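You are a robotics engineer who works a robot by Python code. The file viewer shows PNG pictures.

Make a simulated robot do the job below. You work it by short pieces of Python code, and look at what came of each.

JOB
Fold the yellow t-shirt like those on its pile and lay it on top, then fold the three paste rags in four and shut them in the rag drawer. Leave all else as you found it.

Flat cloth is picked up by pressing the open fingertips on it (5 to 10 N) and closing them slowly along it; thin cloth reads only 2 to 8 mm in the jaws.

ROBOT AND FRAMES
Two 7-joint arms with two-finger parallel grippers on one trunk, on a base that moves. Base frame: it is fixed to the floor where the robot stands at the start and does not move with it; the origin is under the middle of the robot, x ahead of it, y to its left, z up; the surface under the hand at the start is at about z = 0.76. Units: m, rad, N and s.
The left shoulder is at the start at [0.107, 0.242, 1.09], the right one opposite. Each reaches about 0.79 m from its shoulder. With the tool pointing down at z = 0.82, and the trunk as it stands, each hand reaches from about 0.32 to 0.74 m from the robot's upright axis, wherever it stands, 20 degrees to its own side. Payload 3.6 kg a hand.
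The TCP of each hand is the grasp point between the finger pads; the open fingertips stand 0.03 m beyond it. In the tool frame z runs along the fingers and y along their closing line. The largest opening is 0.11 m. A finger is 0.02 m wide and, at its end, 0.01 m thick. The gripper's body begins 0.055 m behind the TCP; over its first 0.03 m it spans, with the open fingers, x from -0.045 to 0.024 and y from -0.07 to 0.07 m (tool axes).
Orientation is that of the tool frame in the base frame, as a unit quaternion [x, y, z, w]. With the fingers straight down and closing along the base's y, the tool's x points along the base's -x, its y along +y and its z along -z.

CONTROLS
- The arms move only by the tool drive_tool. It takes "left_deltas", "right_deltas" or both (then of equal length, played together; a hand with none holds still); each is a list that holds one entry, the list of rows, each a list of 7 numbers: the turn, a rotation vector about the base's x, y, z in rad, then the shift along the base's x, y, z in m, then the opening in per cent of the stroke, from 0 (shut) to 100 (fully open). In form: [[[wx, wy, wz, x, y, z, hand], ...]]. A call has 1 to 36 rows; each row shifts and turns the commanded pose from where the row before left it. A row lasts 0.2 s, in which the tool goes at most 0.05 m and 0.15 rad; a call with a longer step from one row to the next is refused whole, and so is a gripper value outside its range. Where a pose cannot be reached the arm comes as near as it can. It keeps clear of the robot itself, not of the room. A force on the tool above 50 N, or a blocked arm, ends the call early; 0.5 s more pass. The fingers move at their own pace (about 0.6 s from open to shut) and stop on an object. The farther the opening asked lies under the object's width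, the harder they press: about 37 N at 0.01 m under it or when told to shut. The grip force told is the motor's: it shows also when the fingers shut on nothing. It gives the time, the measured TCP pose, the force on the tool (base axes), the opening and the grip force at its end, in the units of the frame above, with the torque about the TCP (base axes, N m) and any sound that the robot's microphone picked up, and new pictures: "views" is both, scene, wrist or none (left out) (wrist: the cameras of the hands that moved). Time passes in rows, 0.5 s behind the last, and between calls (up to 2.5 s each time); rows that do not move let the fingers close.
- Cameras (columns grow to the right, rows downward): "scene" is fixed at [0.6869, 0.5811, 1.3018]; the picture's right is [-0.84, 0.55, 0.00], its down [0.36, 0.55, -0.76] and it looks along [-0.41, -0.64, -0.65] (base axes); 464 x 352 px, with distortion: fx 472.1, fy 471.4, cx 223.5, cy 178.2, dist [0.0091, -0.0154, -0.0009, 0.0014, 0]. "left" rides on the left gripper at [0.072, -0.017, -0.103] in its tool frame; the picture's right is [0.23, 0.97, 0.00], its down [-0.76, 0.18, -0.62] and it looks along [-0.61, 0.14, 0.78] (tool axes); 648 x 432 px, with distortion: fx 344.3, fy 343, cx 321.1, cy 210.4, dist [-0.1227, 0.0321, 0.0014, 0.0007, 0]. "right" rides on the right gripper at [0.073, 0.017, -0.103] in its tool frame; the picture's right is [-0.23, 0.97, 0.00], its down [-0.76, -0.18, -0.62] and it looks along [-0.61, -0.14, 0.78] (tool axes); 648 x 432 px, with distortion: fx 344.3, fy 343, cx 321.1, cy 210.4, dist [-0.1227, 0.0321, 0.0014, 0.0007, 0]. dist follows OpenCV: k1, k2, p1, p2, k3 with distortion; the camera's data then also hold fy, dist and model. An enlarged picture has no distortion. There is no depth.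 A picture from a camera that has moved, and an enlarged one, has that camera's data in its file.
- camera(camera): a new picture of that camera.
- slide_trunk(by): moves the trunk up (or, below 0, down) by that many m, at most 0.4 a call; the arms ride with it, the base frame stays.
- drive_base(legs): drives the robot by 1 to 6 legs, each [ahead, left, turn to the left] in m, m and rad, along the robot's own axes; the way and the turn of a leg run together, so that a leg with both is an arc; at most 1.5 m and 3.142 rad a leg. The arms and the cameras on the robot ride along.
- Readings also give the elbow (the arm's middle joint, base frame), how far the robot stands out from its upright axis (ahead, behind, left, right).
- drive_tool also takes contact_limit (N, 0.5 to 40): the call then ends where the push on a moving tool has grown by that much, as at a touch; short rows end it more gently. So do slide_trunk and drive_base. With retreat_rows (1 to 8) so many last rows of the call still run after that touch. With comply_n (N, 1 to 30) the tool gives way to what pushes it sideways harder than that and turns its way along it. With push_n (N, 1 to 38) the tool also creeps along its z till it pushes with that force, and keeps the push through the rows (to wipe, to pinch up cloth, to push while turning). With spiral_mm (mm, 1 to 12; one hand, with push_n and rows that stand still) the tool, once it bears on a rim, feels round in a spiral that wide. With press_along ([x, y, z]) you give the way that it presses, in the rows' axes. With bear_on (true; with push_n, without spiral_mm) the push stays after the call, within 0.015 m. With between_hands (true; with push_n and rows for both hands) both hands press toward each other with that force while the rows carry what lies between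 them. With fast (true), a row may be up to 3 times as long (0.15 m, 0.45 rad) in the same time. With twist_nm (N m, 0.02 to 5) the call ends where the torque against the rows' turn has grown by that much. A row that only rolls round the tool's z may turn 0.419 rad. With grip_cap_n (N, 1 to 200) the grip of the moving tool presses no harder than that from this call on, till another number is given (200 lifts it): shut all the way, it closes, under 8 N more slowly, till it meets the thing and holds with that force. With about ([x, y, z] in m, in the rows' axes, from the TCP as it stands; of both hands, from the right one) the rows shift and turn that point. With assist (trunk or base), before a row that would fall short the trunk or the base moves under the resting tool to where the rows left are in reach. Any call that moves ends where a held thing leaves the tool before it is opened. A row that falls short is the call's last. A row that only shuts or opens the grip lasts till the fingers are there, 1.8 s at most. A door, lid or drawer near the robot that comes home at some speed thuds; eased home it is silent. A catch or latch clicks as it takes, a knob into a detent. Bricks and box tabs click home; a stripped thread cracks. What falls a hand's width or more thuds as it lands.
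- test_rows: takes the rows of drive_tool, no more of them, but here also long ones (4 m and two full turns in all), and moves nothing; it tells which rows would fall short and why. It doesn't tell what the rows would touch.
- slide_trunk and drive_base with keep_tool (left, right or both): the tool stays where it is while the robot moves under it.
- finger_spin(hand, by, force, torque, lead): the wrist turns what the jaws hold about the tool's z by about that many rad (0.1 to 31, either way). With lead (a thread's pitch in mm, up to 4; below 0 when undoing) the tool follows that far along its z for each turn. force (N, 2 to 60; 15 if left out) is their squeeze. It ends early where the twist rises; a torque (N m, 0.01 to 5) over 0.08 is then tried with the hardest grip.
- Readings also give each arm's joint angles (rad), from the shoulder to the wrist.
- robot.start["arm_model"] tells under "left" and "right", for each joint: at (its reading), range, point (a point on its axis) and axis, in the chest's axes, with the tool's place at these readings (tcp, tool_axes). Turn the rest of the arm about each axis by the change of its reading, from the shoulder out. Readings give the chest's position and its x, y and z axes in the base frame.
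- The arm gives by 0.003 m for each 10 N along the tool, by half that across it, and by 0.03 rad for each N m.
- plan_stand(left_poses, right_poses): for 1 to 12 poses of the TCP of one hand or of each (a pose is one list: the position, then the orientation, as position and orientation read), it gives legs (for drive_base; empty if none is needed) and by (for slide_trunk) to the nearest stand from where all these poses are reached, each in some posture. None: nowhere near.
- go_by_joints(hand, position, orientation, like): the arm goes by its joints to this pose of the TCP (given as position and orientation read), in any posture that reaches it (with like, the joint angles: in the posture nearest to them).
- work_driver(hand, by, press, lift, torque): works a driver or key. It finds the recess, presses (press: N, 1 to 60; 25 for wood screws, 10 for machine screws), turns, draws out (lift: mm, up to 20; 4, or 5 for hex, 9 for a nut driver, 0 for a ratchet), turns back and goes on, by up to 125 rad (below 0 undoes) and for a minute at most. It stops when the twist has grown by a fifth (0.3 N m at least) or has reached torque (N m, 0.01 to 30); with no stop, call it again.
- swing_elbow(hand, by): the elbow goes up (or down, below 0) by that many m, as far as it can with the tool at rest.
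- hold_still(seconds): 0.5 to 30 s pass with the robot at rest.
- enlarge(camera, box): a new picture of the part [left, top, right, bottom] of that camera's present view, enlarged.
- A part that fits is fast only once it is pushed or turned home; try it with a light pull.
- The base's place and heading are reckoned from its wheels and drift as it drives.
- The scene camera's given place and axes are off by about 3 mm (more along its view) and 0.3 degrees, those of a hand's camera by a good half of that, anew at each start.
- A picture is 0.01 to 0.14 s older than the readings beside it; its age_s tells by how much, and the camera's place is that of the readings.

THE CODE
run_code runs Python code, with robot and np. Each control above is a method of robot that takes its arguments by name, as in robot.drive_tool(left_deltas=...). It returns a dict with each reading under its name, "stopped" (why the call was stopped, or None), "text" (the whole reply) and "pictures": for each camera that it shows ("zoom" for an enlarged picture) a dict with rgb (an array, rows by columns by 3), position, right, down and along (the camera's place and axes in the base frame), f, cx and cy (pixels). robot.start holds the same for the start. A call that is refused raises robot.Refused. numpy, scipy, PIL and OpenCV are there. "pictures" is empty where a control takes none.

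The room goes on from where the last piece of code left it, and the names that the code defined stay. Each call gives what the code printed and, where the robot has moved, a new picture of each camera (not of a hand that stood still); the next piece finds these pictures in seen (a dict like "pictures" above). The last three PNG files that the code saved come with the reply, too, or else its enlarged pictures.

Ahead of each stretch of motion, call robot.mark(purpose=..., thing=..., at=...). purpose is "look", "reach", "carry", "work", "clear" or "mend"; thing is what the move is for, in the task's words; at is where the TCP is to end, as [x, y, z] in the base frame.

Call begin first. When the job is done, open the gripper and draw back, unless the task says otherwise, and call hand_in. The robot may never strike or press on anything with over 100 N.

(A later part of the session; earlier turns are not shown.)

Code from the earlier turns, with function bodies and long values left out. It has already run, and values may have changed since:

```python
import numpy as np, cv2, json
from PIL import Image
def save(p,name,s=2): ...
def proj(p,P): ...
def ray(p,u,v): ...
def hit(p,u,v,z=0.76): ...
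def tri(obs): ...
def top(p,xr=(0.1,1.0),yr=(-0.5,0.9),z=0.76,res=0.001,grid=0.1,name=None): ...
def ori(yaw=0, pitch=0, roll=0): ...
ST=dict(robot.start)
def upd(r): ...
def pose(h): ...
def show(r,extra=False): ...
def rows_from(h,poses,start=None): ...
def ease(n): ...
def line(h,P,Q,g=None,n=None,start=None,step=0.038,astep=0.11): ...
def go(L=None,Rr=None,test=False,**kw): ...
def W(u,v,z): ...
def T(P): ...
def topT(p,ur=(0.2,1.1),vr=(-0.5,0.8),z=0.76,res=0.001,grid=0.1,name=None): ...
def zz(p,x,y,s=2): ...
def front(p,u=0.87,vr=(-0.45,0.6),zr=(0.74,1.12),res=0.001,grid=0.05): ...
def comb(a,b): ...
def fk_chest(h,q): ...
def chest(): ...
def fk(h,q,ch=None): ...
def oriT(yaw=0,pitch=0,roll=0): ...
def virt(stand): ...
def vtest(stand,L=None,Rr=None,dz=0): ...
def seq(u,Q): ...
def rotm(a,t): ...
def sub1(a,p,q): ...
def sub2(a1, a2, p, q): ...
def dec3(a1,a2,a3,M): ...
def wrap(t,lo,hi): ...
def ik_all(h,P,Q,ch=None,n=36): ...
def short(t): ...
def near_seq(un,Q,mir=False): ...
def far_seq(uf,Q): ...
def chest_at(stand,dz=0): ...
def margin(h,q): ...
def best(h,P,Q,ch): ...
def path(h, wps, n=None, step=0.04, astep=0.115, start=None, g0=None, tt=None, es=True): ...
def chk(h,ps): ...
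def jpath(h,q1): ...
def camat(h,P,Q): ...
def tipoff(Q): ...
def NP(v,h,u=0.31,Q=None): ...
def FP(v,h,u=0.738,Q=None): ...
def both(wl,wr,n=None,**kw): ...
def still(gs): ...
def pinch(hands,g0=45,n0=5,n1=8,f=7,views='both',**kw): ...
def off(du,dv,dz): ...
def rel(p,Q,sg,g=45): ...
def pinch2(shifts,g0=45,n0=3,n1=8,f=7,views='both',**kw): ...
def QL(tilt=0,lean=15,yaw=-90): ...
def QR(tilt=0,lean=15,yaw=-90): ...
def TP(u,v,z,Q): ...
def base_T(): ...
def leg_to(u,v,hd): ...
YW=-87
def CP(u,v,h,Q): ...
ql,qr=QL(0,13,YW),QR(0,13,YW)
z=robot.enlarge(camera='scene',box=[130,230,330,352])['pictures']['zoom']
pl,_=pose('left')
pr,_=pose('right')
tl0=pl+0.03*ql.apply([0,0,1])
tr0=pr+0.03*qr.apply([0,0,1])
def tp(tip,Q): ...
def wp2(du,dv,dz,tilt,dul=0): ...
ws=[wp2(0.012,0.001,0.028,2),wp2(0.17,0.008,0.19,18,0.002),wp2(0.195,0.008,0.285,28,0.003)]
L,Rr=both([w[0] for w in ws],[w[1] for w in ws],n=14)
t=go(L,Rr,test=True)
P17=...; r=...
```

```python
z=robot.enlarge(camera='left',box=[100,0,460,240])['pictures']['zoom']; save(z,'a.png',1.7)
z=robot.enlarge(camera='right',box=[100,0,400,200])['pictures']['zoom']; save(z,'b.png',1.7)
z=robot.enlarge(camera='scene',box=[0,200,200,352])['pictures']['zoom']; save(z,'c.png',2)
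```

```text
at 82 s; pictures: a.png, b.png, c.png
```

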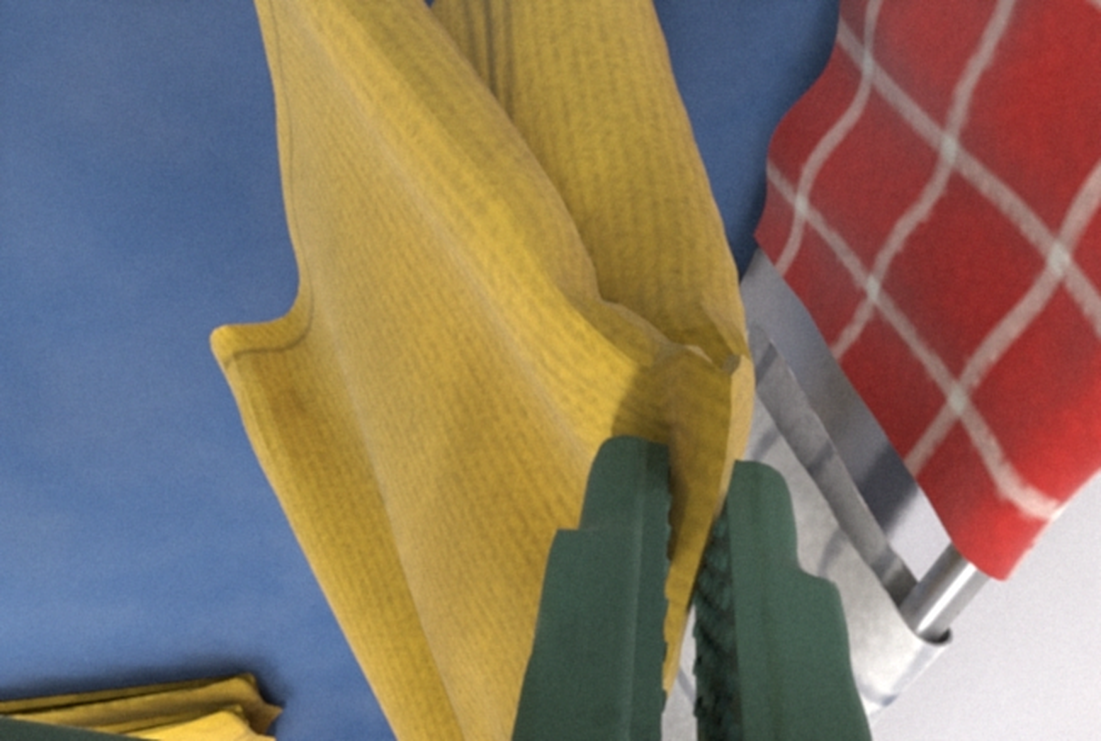

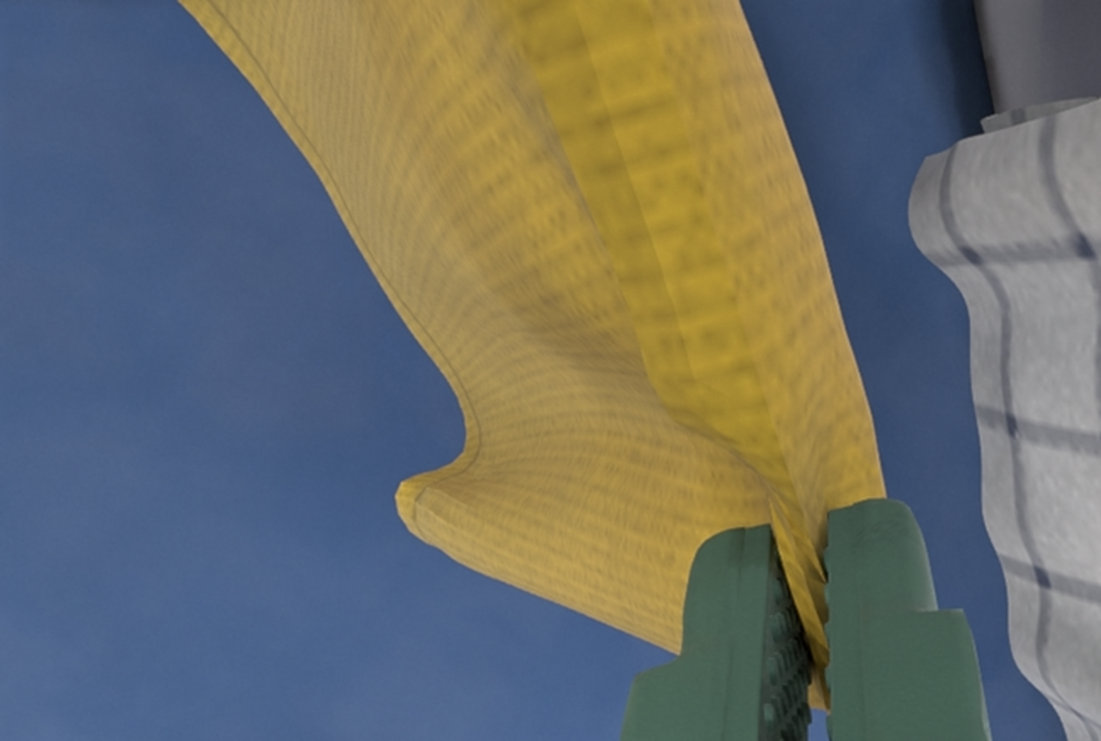

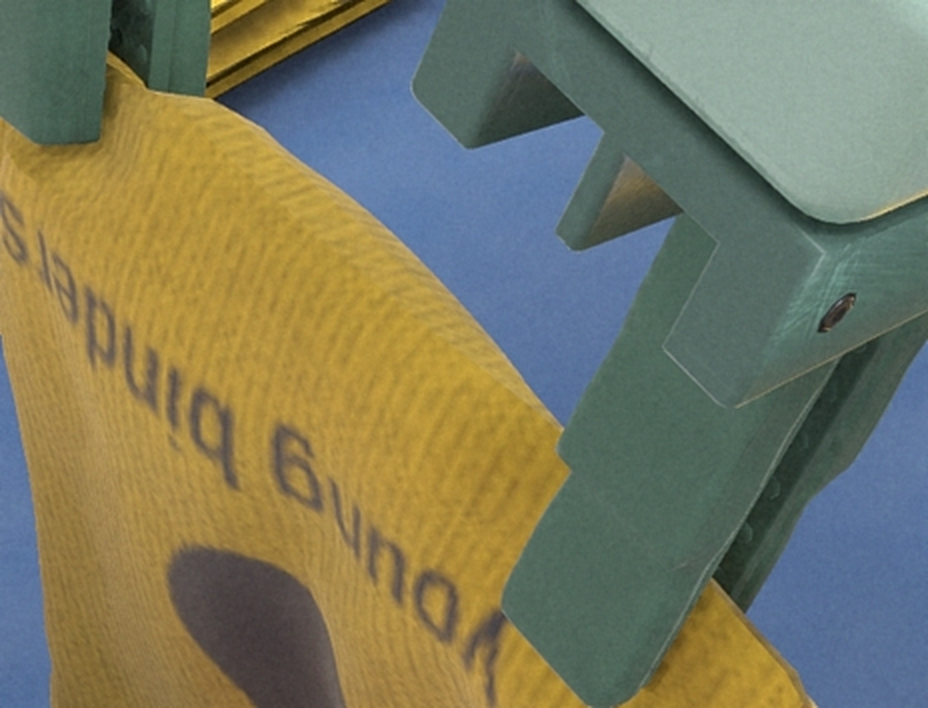

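```python
X,e=tri([(P17['left'],165,101),(P17['right'],202,128)]);print(T(X),e)
for u,v in[(221,108),(180,42),(150,2)]: print('R',T(hit(P17['right'],u,v,X[2])))
for u,v in[(193,92),(190,50),(181,2),(250,2),(320,2)]: print('L',T(hit(P17['left'],u,v,X[2])))
for h in('left','right'):
    p,q=pose(h); print(T(p+0.03*q.apply([0,0,1])))
```

```text
[0.6927 0.1625 0.8379] [array([0.3, 0. ]), array([-0.2,  0.1])]
R [0.7172 0.174  0.8379]
R [0.7042 0.242  0.8379]
R [0.6928 0.2809 0.8379]
L [0.7181 0.1745 0.8379]
L [0.7099 0.2189 0.8379]
L [0.6975 0.2599 0.8379]
L [0.7535 0.2702 0.8379]
L [0.8182 0.2839 0.8379]
[0.7213 0.2881 1.044 ]
[0.7262 0.1542 1.0531]
at 82 s; pictures: none, as the robot has not moved
```

```python
lg=leg_to(-0.02,-0.235,0); print(lg)
robot.mark(purpose='carry',thing='yellow t-shirt to its pile',at=W(0.49,-0.30,0.85).tolist())
r=upd(robot.drive_base(legs=[lg])); show(r); print(base_T(),T(ST['left_position']),T(ST['right_position']))
```

```text
[0.0007151969326442629, -0.45054354581273875, -0.0005604897606804327]
t=84.6 stop=None
 left p=[0.7276, -0.0224, 1.0696] q=[0.57, 0.779, 0.121, 0.231] F=[1.7, 1.3, -0.1] open=0.0068 g=23.9 j=[1.83, 0.1, -0.93, 0.89, 1.58, -1.89, -0.22]
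 right p=[0.7615, -0.1643, 1.0788] q=[0.616, 0.743, 0.255, 0.062] F=[0.4, 1.4, 0.1] open=0.0055 g=35.1 j=[2.04, 0.15, -1.43, 0.8, -2.12, 1.59, -1.36]
 base=[0.0274, -0.2398, 0.194] chest=[0.1143, -0.2225, 1.0941] trunk=[-0.208, 0.556]
[-0.0231     -0.2403     -0.88461877] [ 0.707  -0.1732  1.0696] [ 0.7107 -0.319   1.0788]
at 85 s; pictures: scene, right, left
```

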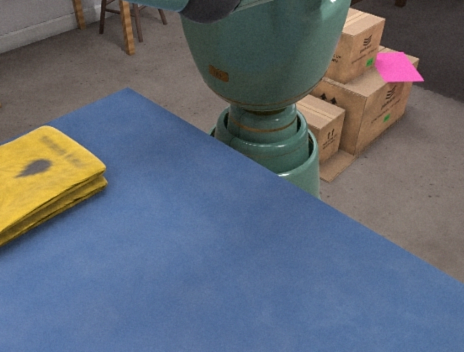

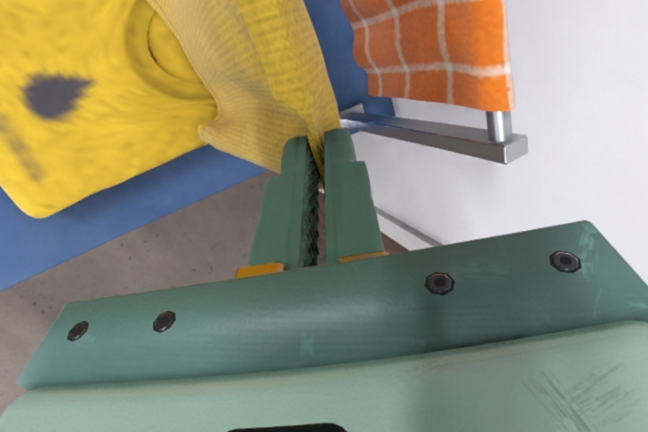

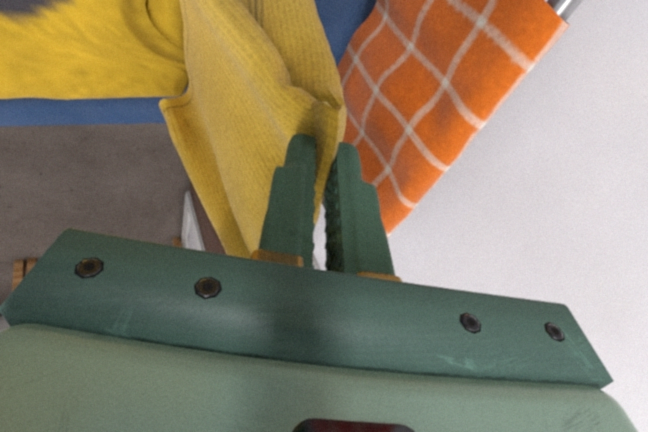

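```python
P18=dict(seen)
kw=dict(ur=(0.45,0.80),vr=(-0.40,-0.10),z=0.799,res=0.0005,grid=0.05)
Image.fromarray(np.hstack([topT(P18[k],**kw) for k in('left','right')])).save('a.png')
for h in('left','right'):
    p,q=pose(h); print(T(p+0.03*q.apply([0,0,1])))
z=robot.enlarge(camera='scene',box=[330,20,440,104])['pictures']['zoom']; save(z,'b.png',1.5)
```

```text
[ 0.7212 -0.1785  1.0437]
[ 0.7245 -0.3127  1.0529]
at 85 s; pictures: a.png, b.png
```

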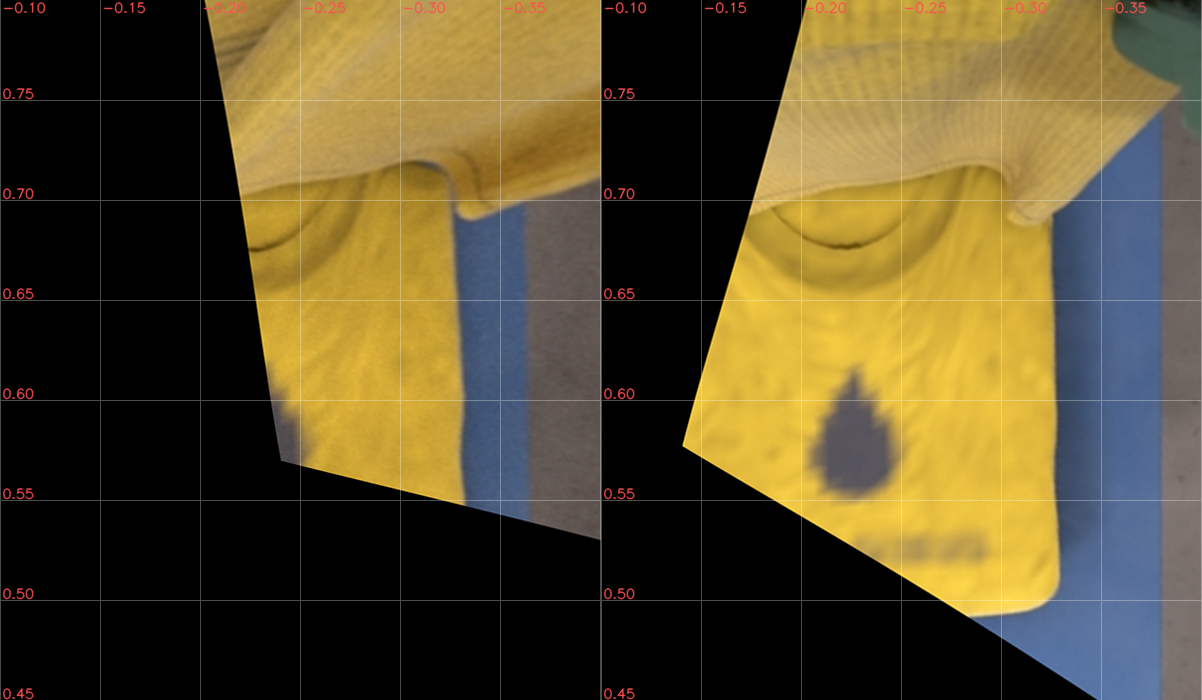

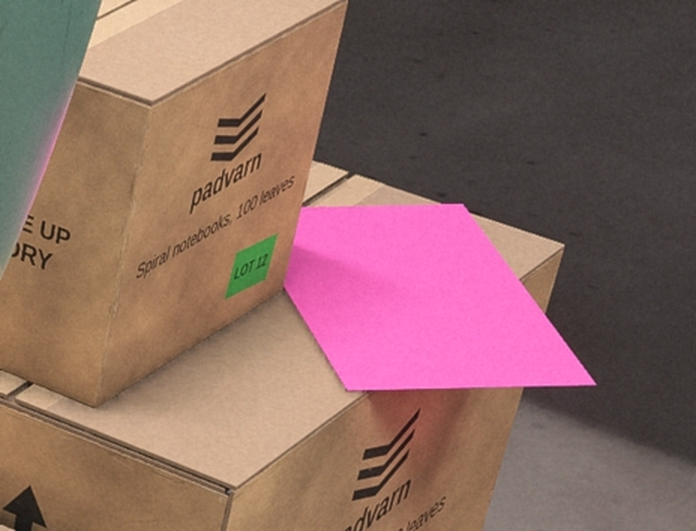

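```python
def tips():
    return [pose(h)[0]+0.03*pose(h)[1].apply([0,0,1]) for h in('left','right')]
tl0,tr0=tips()
def wp3(u,dv,z,tilt):
    a,b=QL(tilt,13,-88),QR(tilt,13,-88); d=off(u-0.7228,dv,z-1.0437)
    return (tp(tl0+d,a),a,0),(tp(tr0+d,b),b,0)
ws=[wp3(0.768,0.014,1.028,32),wp3(0.773,0.015,0.993,32),wp3(0.735,0.015,0.982,31),wp3(0.675,0.015,0.968,30),wp3(0.535,0.013,0.838,28),wp3(0.508,0.012,0.818,28)]
tt=[0,4,6.5,9,12,20,23]
L,Rr=both([w[0] for w in ws],[w[1] for w in ws],n=25,tt=tt,es=False)
print(chk('left',L),chk('right',Rr))
t=go(L,Rr,test=True)
if 'every row is in reach' in t['text']:
    r=go(L,Rr,views='both'); P19=r['pictures']
    z=robot.enlarge(camera='scene',box=[0,90,170,260])['pictures']['zoom']; save(z,'a.png',2.5)
```

```text
(25, np.float64(0.025), np.float64(0.017)) (25, np.float64(0.025), np.float64(0.017))
every row is in reach
t=90.5 stop=None
 left p=[0.5144, -0.0547, 0.8444] q=[0.573, 0.776, 0.121, 0.234] F=[2.0, 1.5, 0.7] open=0.0068 g=24.2 j=[1.22, 0.57, -1.18, 2.1, 1.3, -1.88, 0.45]
 right p=[0.5487, -0.1967, 0.8534] q=[0.614, 0.744, 0.256, 0.063] F=[0.9, 1.3, 1.0] open=0.0053 g=33.6 j=[1.67, 0.57, -1.65, 2.06, -2.67, 1.48, -0.39]
 base=[0.0274, -0.2395, 0.195] chest=[0.1142, -0.2217, 1.0941] trunk=[-0.208, 0.556]
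 | left joints allow a turn about the tool's z of: [3.491, -3.142]
 | right joints allow a turn about the tool's z of: [3.665, -3.665]
at 91 s; pictures: scene, right, left, a.png
```

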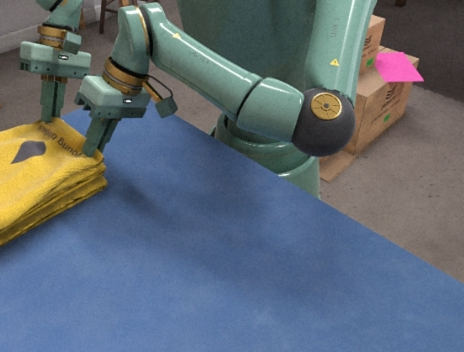

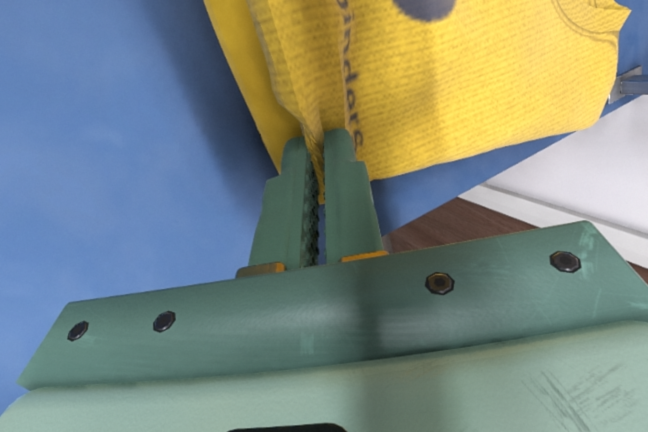

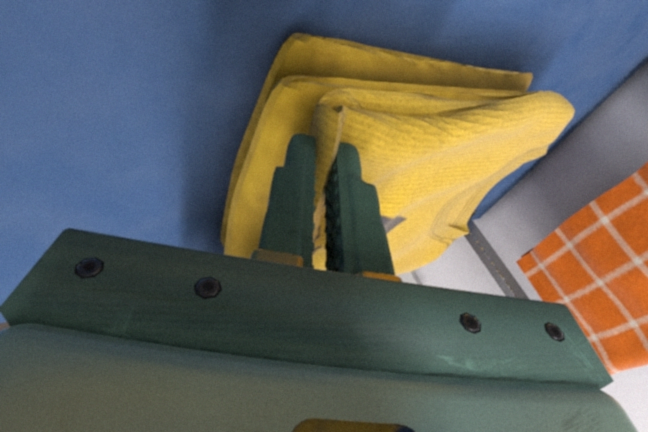

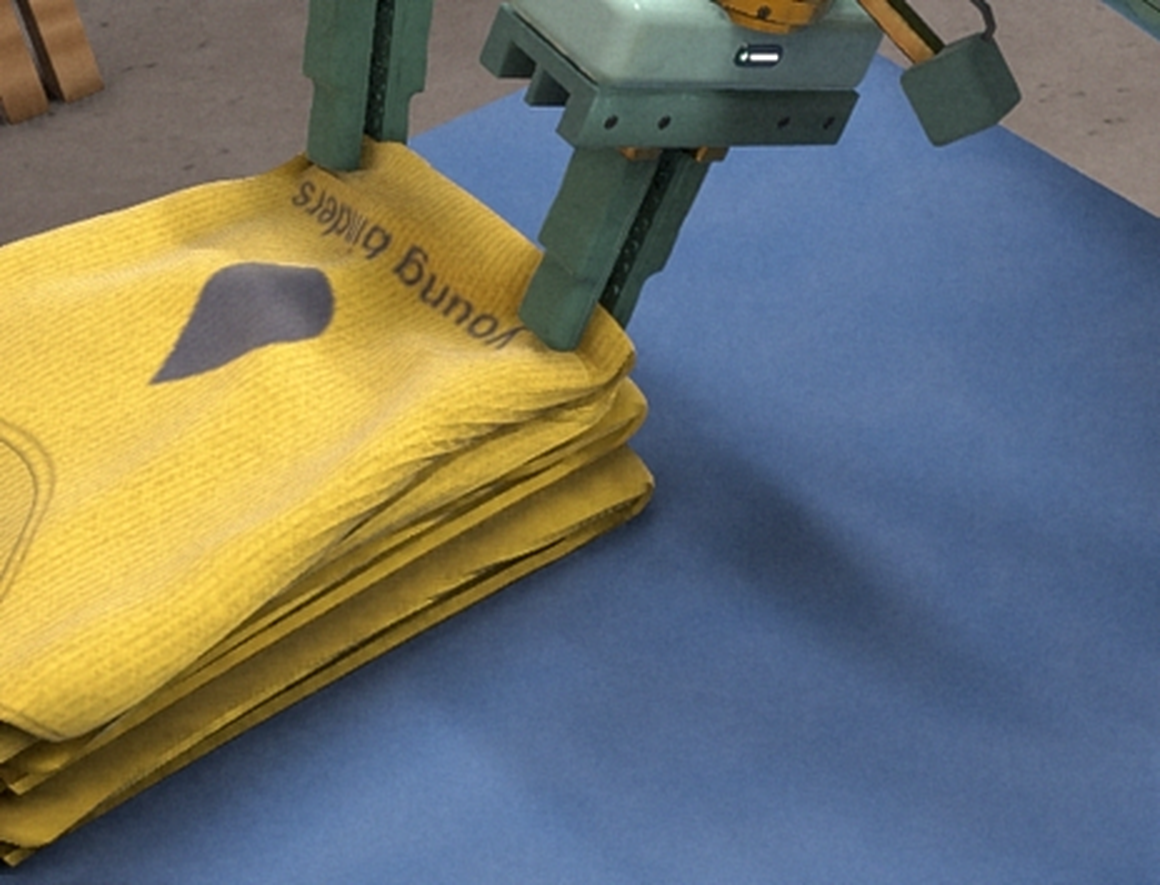

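```python
def relu(h,g=40):
    p,Q=pose(h)
    return [(p+off(-0.003,0,0),Q,g*0.3),(p+off(-0.008,0,0.001),Q,g*0.6),(p+off(-0.014,0,0.004),Q,g*0.9),(p+off(-0.022,0,0.016),Q,g),(p+off(-0.032,0,0.04),Q,g)]
L=relu('left');Rr=relu('right')
L+=path('left',[(W(0.54,-0.07,0.99),QL(12,8,-88),40)],n=6,start=L[-1][:2],g0=40)
Rr+=path('right',[(W(0.54,-0.30,1.0),QR(12,8,-88),40)],n=6,start=Rr[-1][:2],g0=40)
print(chk('left',L),chk('right',Rr))
t=go(L,Rr,test=True)
if 'every row is in reach' in t['text']:
    robot.mark(purpose='clear',thing='yellow t-shirt on its pile',at=Rr[-1][0].tolist())
    r=go(L,Rr,views='both'); P20=r['pictures']
    z=robot.enlarge(camera='scene',box=[0,90,170,260])['pictures']['zoom']; save(z,'a.png',2.5)
    kw=dict(ur=(0.45,0.80),vr=(-0.40,-0.10),z=0.822,res=0.0005,grid=0.05)
    Image.fromarray(np.hstack([topT(P20[k],**kw) for k in('left','right')])).save('b.png')
```

```text
(11, np.float64(0.033), np.float64(0.059)) (11, np.float64(0.027), np.float64(0.059))
every row is in reach
t=93.3 stop=None
 left p=[0.5426, 0.0443, 0.9894] q=[0.604, 0.787, 0.041, 0.12] F=[0.7, 1.1, 0.0] open=0.0436 g=0.1 j=[1.66, 0.68, -1.09, 1.78, 2.16, -2.17, 0.28]
 right p=[0.5904, -0.1807, 1.0002] q=[0.618, 0.776, 0.123, 0.007] F=[-0.2, 0.6, 0.3] open=0.0442 g=0.0 j=[2.0, 0.41, -1.52, 1.61, -2.08, 1.78, -0.94]
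 base=[0.0273, -0.2395, 0.195] chest=[0.1141, -0.2217, 1.0941] trunk=[-0.208, 0.556]
 | left joints allow a turn about the tool's z of: [3.665, -2.967]
 | right joints allow a turn about the tool's z of: [4.363, -2.094]
at 93 s; pictures: scene, right, left, a.png, b.png
```

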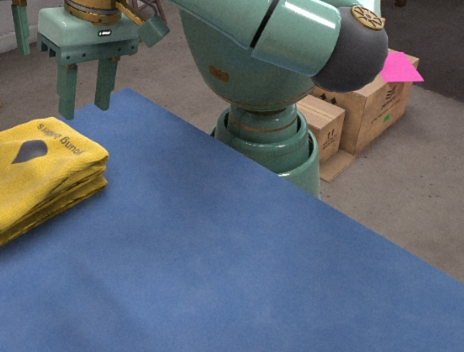

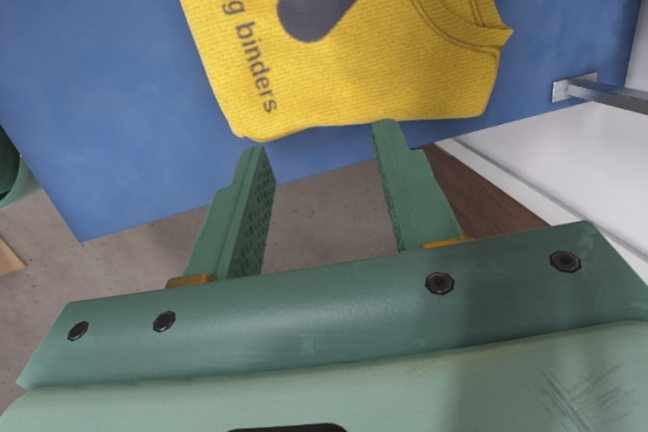

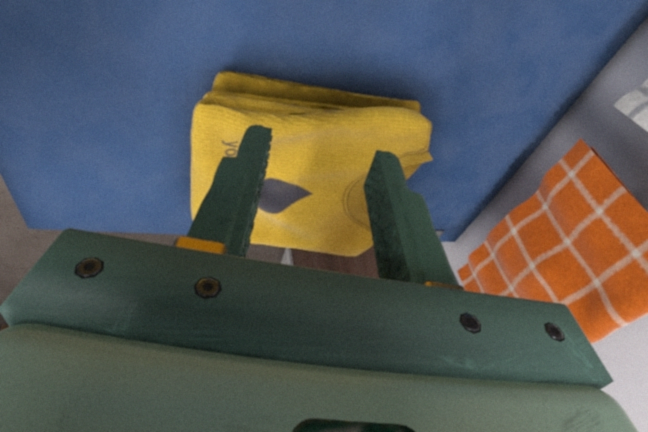

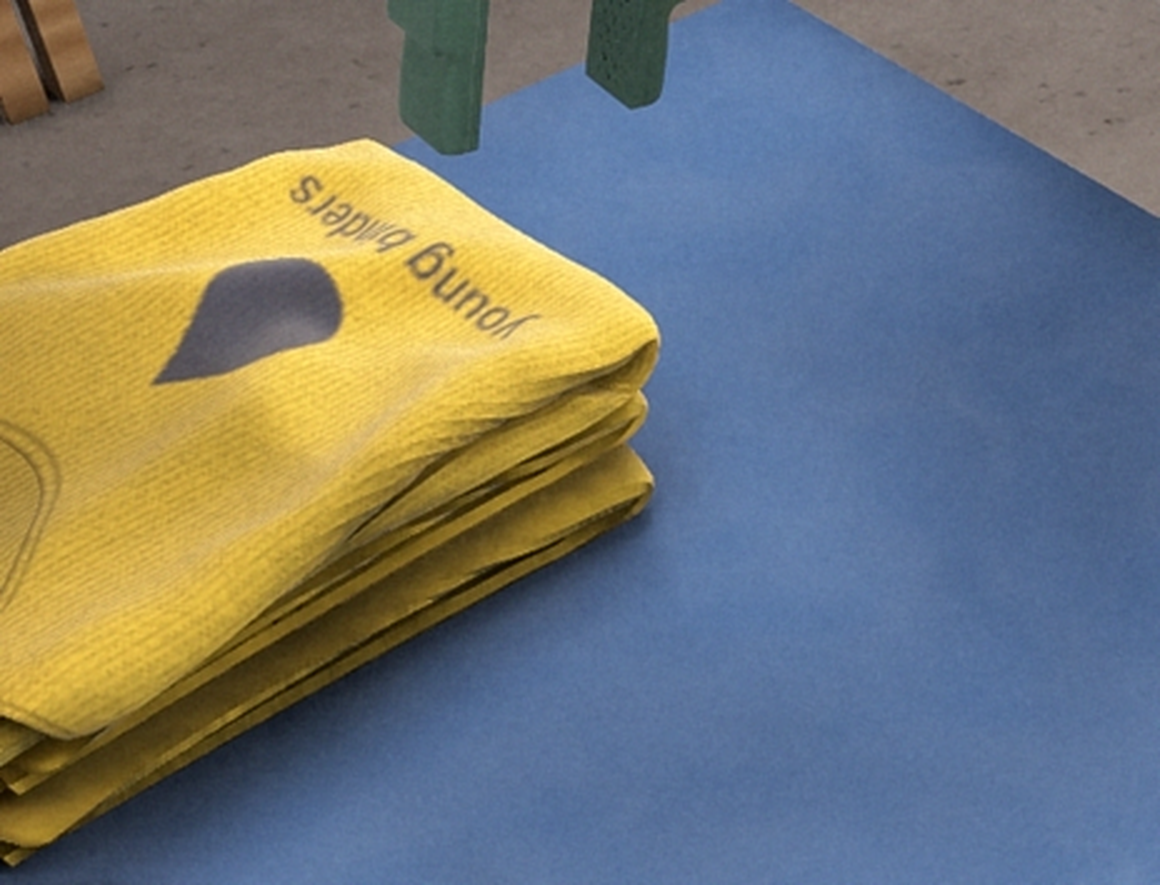

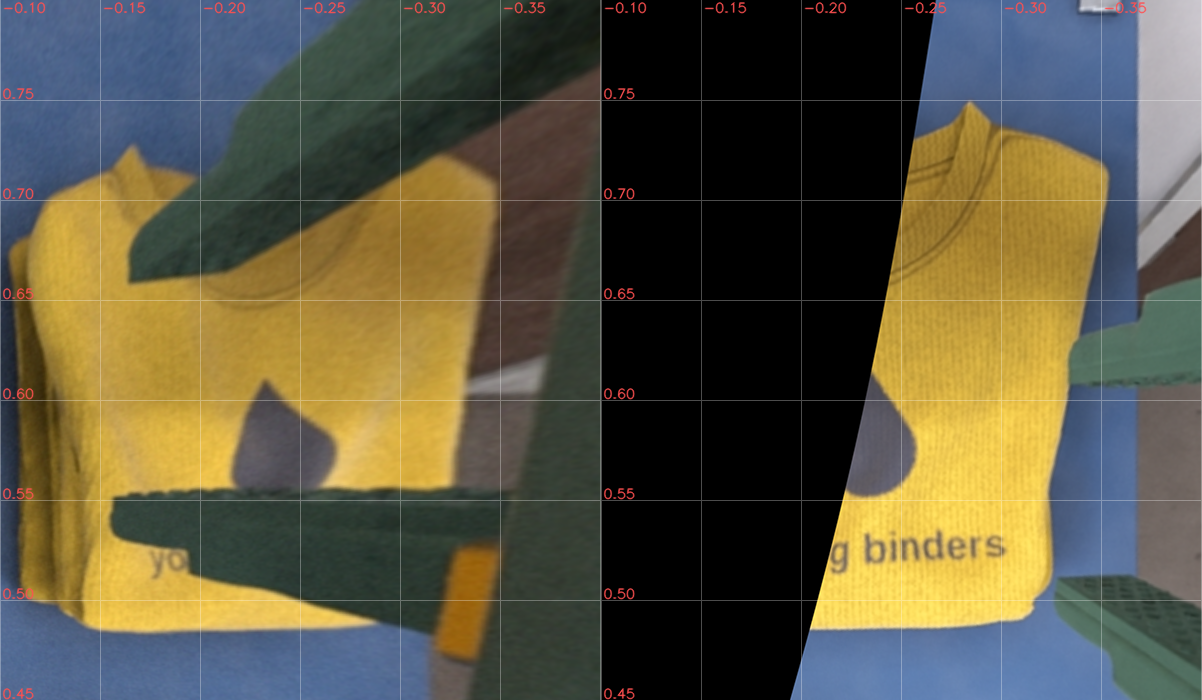

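```python
za=robot.enlarge(camera='left',box=[170,55,470,255])['pictures']['zoom']; save(za,'a.png',2)
zb=robot.enlarge(camera='right',box=[330,0,560,153])['pictures']['zoom']; save(zb,'b.png',2)
zd=robot.enlarge(camera='left',box=[330,80,460,167])['pictures']['zoom']; save(zd,'c.png',2)
```

```text
at 93 s; pictures: a.png, b.png, c.png
```

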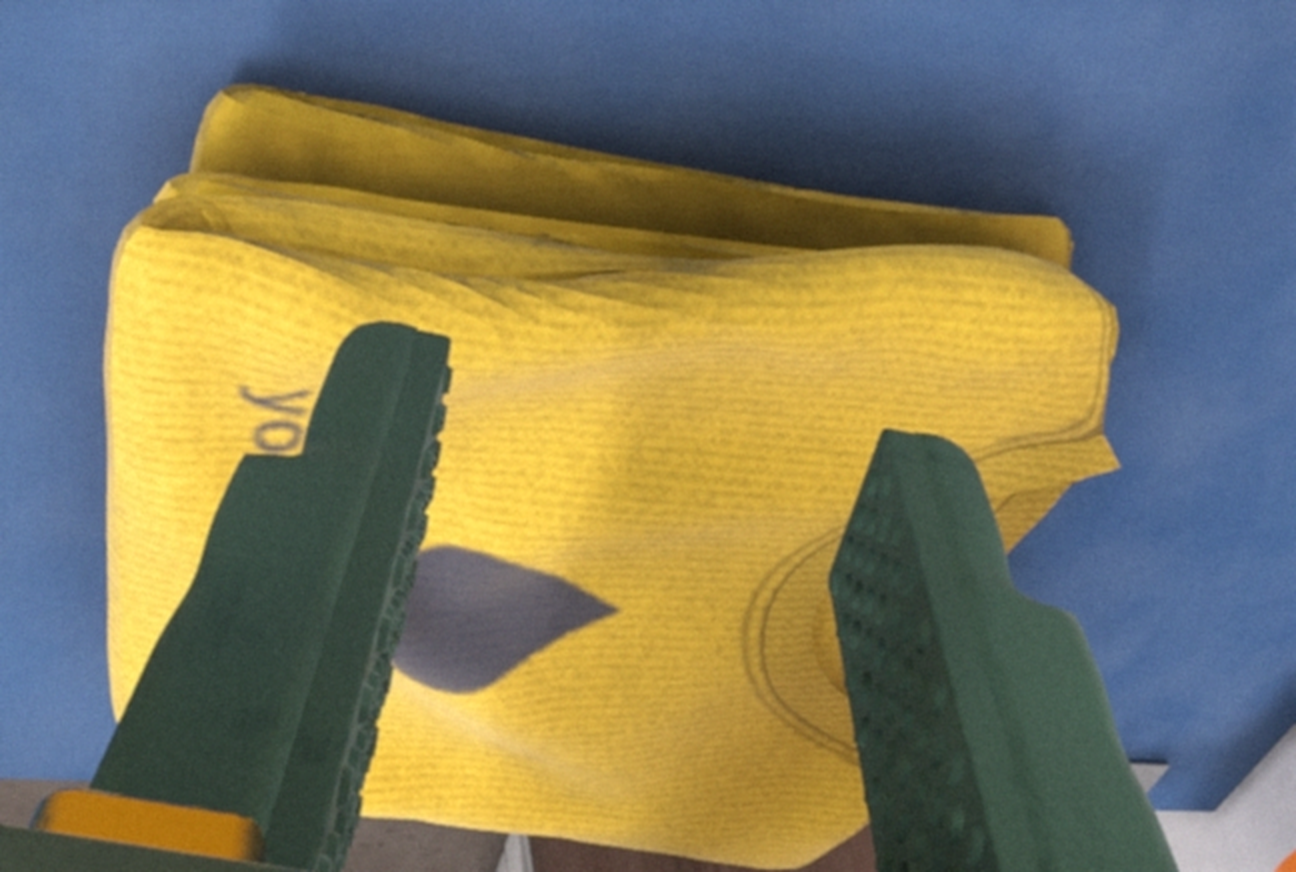

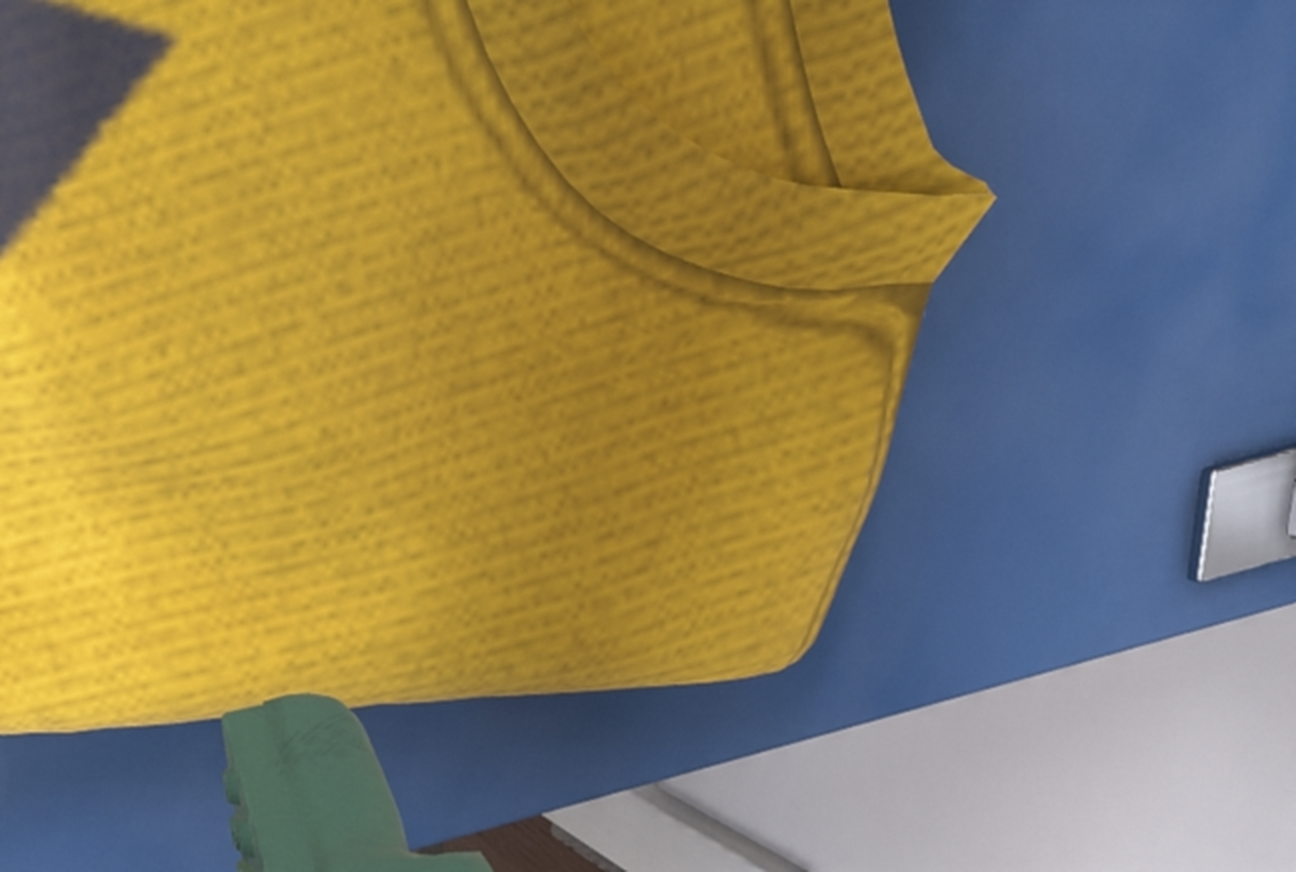

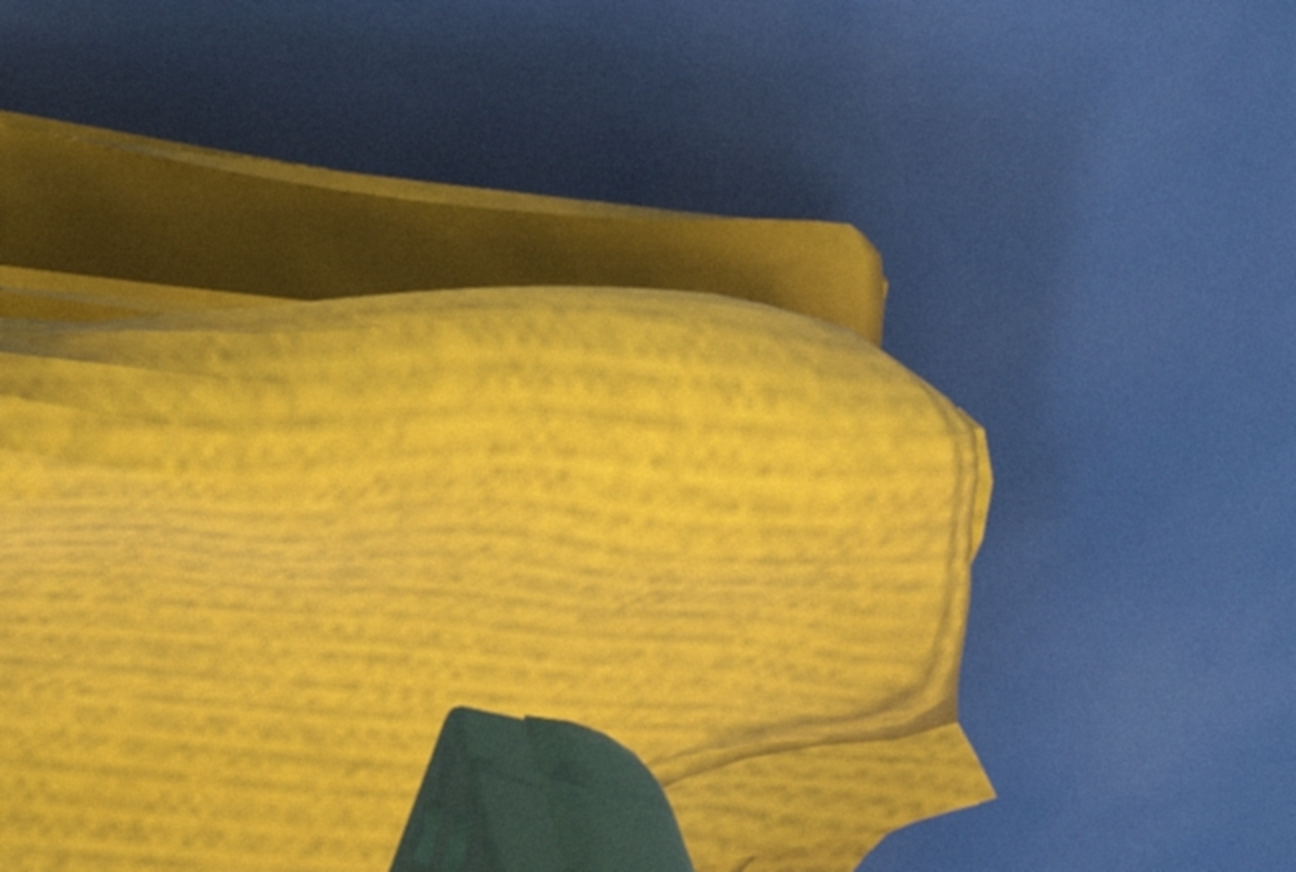

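```python
ze=robot.enlarge(camera='scene',box=[0,110,130,250])['pictures']['zoom']; save(ze,'a.png',2.5)
X,e=tri([zz(za,620,609),zz(zb,178,42)]);print('drop tip',T(X),e)
X,e=tri([zz(za,745,640),zz(zb,425,-10)]);print('neck front',T(X),e)
for z_ in(0.81,0.82,0.83):
    print(z_,'Rcorner',T(hit(*zz(zb,795,665),z_)),'Rneck',T(hit(*zz(zb,930,285),z_)),'Rtip',T(hit(*zz(zb,997,197),z_)),'Rcorner(L)',T(hit(*zz(za,800,868),z_)),'Ledge',T(hit(*zz(za,950,245),z_)),'Ltip',T(hit(*zz(za,1120,468),z_)))
X,e=tri([zz(za,800,868),zz(zb,795,665)]);print('R corner',T(X),e)
```

```text
drop tip [ 0.6154 -0.2342  0.8199] [array([5.1, 0.9]), array([-8.8,  4. ])]
neck front [ 0.6508 -0.2361  0.8262] [array([5.4, 1.4]), array([-10.3,   4.7])]
0.81 Rcorner [ 0.723  -0.3583  0.81  ] Rneck [ 0.7473 -0.2974  0.81  ] Rtip [ 0.7589 -0.2863  0.81  ] Rcorner(L) [ 0.7189 -0.3644  0.81  ] Ledge [ 0.6601 -0.1212  0.81  ] Ltip [ 0.7391 -0.1749  0.81  ]
0.82 Rcorner [ 0.7167 -0.3545  0.82  ] Rneck [ 0.7403 -0.2957  0.82  ] Rtip [ 0.7515 -0.2849  0.82  ] Rcorner(L) [ 0.7107 -0.3501  0.82  ] Ledge [ 0.6541 -0.1161  0.82  ] Ltip [ 0.7301 -0.1678  0.82  ]
0.83 Rcorner [ 0.7105 -0.3507  0.83  ] Rneck [ 0.7332 -0.2939  0.83  ] Rtip [ 0.7441 -0.2835  0.83  ] Rcorner(L) [ 0.7024 -0.3359  0.83  ] Ledge [ 0.648 -0.111  0.83 ] Ltip [ 0.721  -0.1606  0.83  ]
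R corner [ 0.716  -0.3556  0.817 ] [array([3.2, 1.1]), array([-6.7,  1.9])]
at 93 s; pictures: a.png
```

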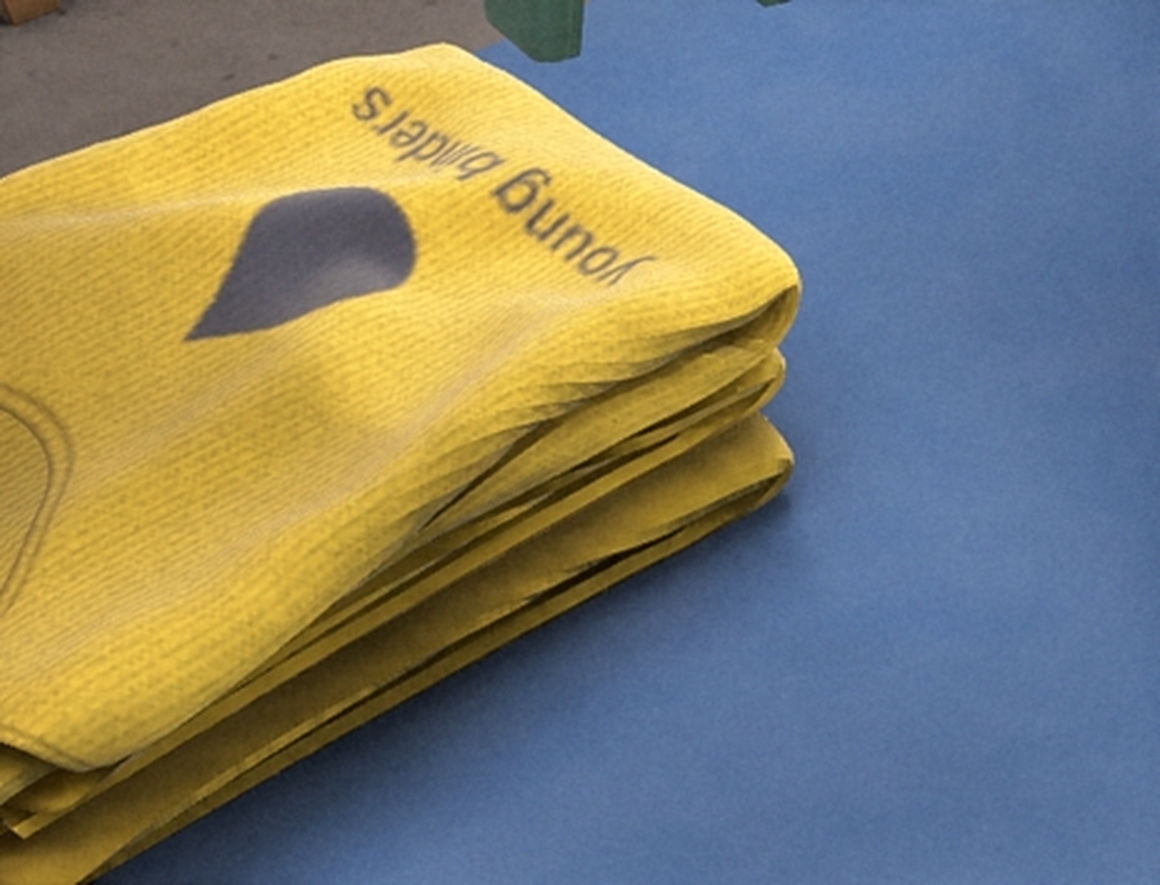

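```python
Qp=QR(8,4,-88)
g=45
Rr=path('right',[(TP(0.665,-0.378,0.87,Qp),Qp,g),(TP(0.672,-0.378,0.81,Qp),Qp,g)])
Rr+=line('right',TP(0.672,-0.326,0.811,Qp),Qp,g,n=8,start=Rr[-1][:2]); Rr=[(a,b,g) for a,b,_ in Rr]
print(chk('right',Rr))
t=go(None,Rr,test=True)
if 'every row is in reach' in t['text']:
    robot.mark(purpose='mend',thing='yellow t-shirt, right shoulder fold',at=Rr[-1][0].tolist())
    r=go(None,Rr,views='both')
    z=robot.enlarge(camera='left',box=[230,90,500,270])['pictures']['zoom']; save(z,'a.png',1.7)
```

```text
(15, np.float64(0.043), np.float64(0.023))
every row is in reach
t=96.6 stop=None
 left p=[0.5428, 0.0438, 0.9895] q=[0.604, 0.787, 0.042, 0.12] F=[0.8, 1.2, -0.1] open=0.0436 g=0.2 j=[1.66, 0.68, -1.09, 1.78, 2.16, -2.17, 0.28]
 right p=[0.721, -0.1828, 0.8409] q=[0.616, 0.783, 0.078, 0.016] F=[0.0, -0.9, 0.3] open=0.0493 g=0.1 j=[1.74, 0.11, -1.66, 0.77, -2.03, 1.54, -1.4]
 base=[0.0274, -0.2395, 0.195] chest=[0.1141, -0.2217, 1.0941] trunk=[-0.208, 0.556]
 | right joints allow a turn about the tool's z of: [4.538, -1.571]
at 97 s; pictures: scene, right, a.png
```

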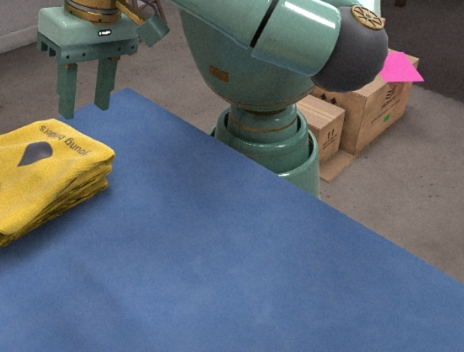

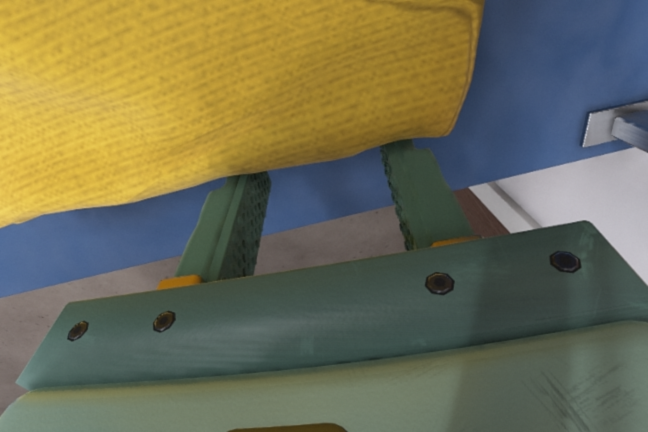

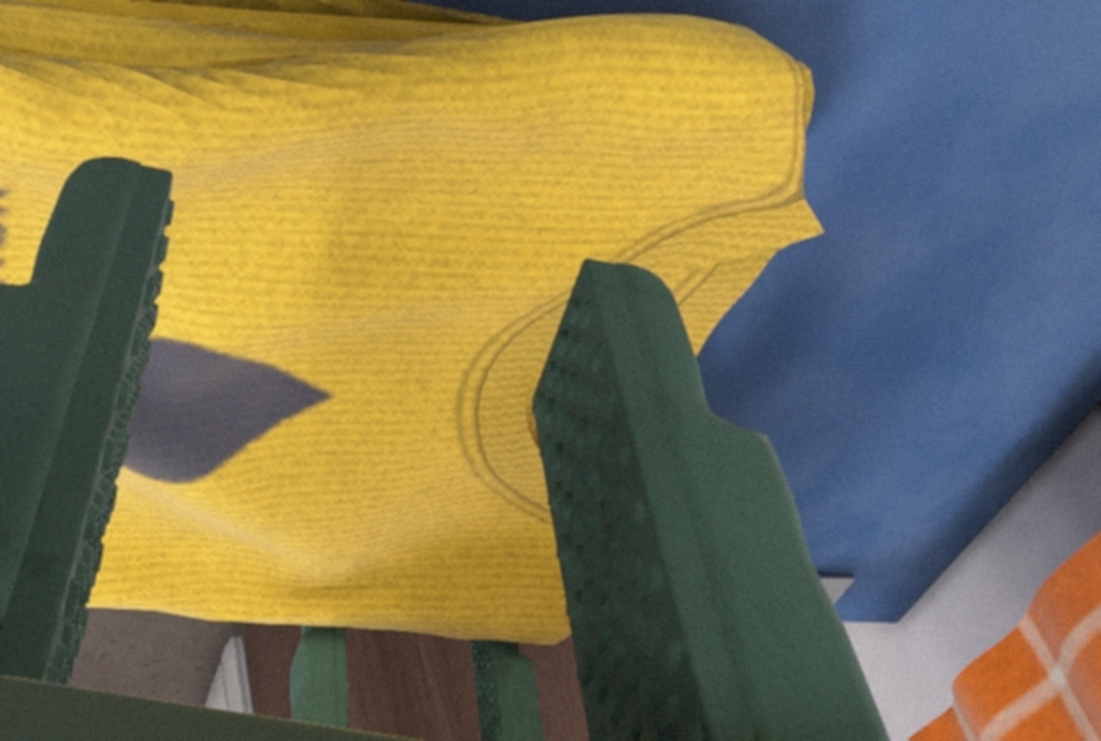

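```python
pL=robot.camera(camera='left')['pictures']['left']
kw=dict(ur=(0.45,0.80),vr=(-0.38,-0.06),z=0.822,res=0.0005,grid=0.05)
zs2=robot.enlarge(camera='scene',box=[0,100,140,260])['pictures']['zoom']
Image.fromarray(np.hstack([topT(pL,**kw),topT(seen['right'],**{**kw,'z':0.83})])).save('b.png'); save(zs2,'a.png',2.5)
```

```text
at 97 s; pictures: b.png, a.png
```

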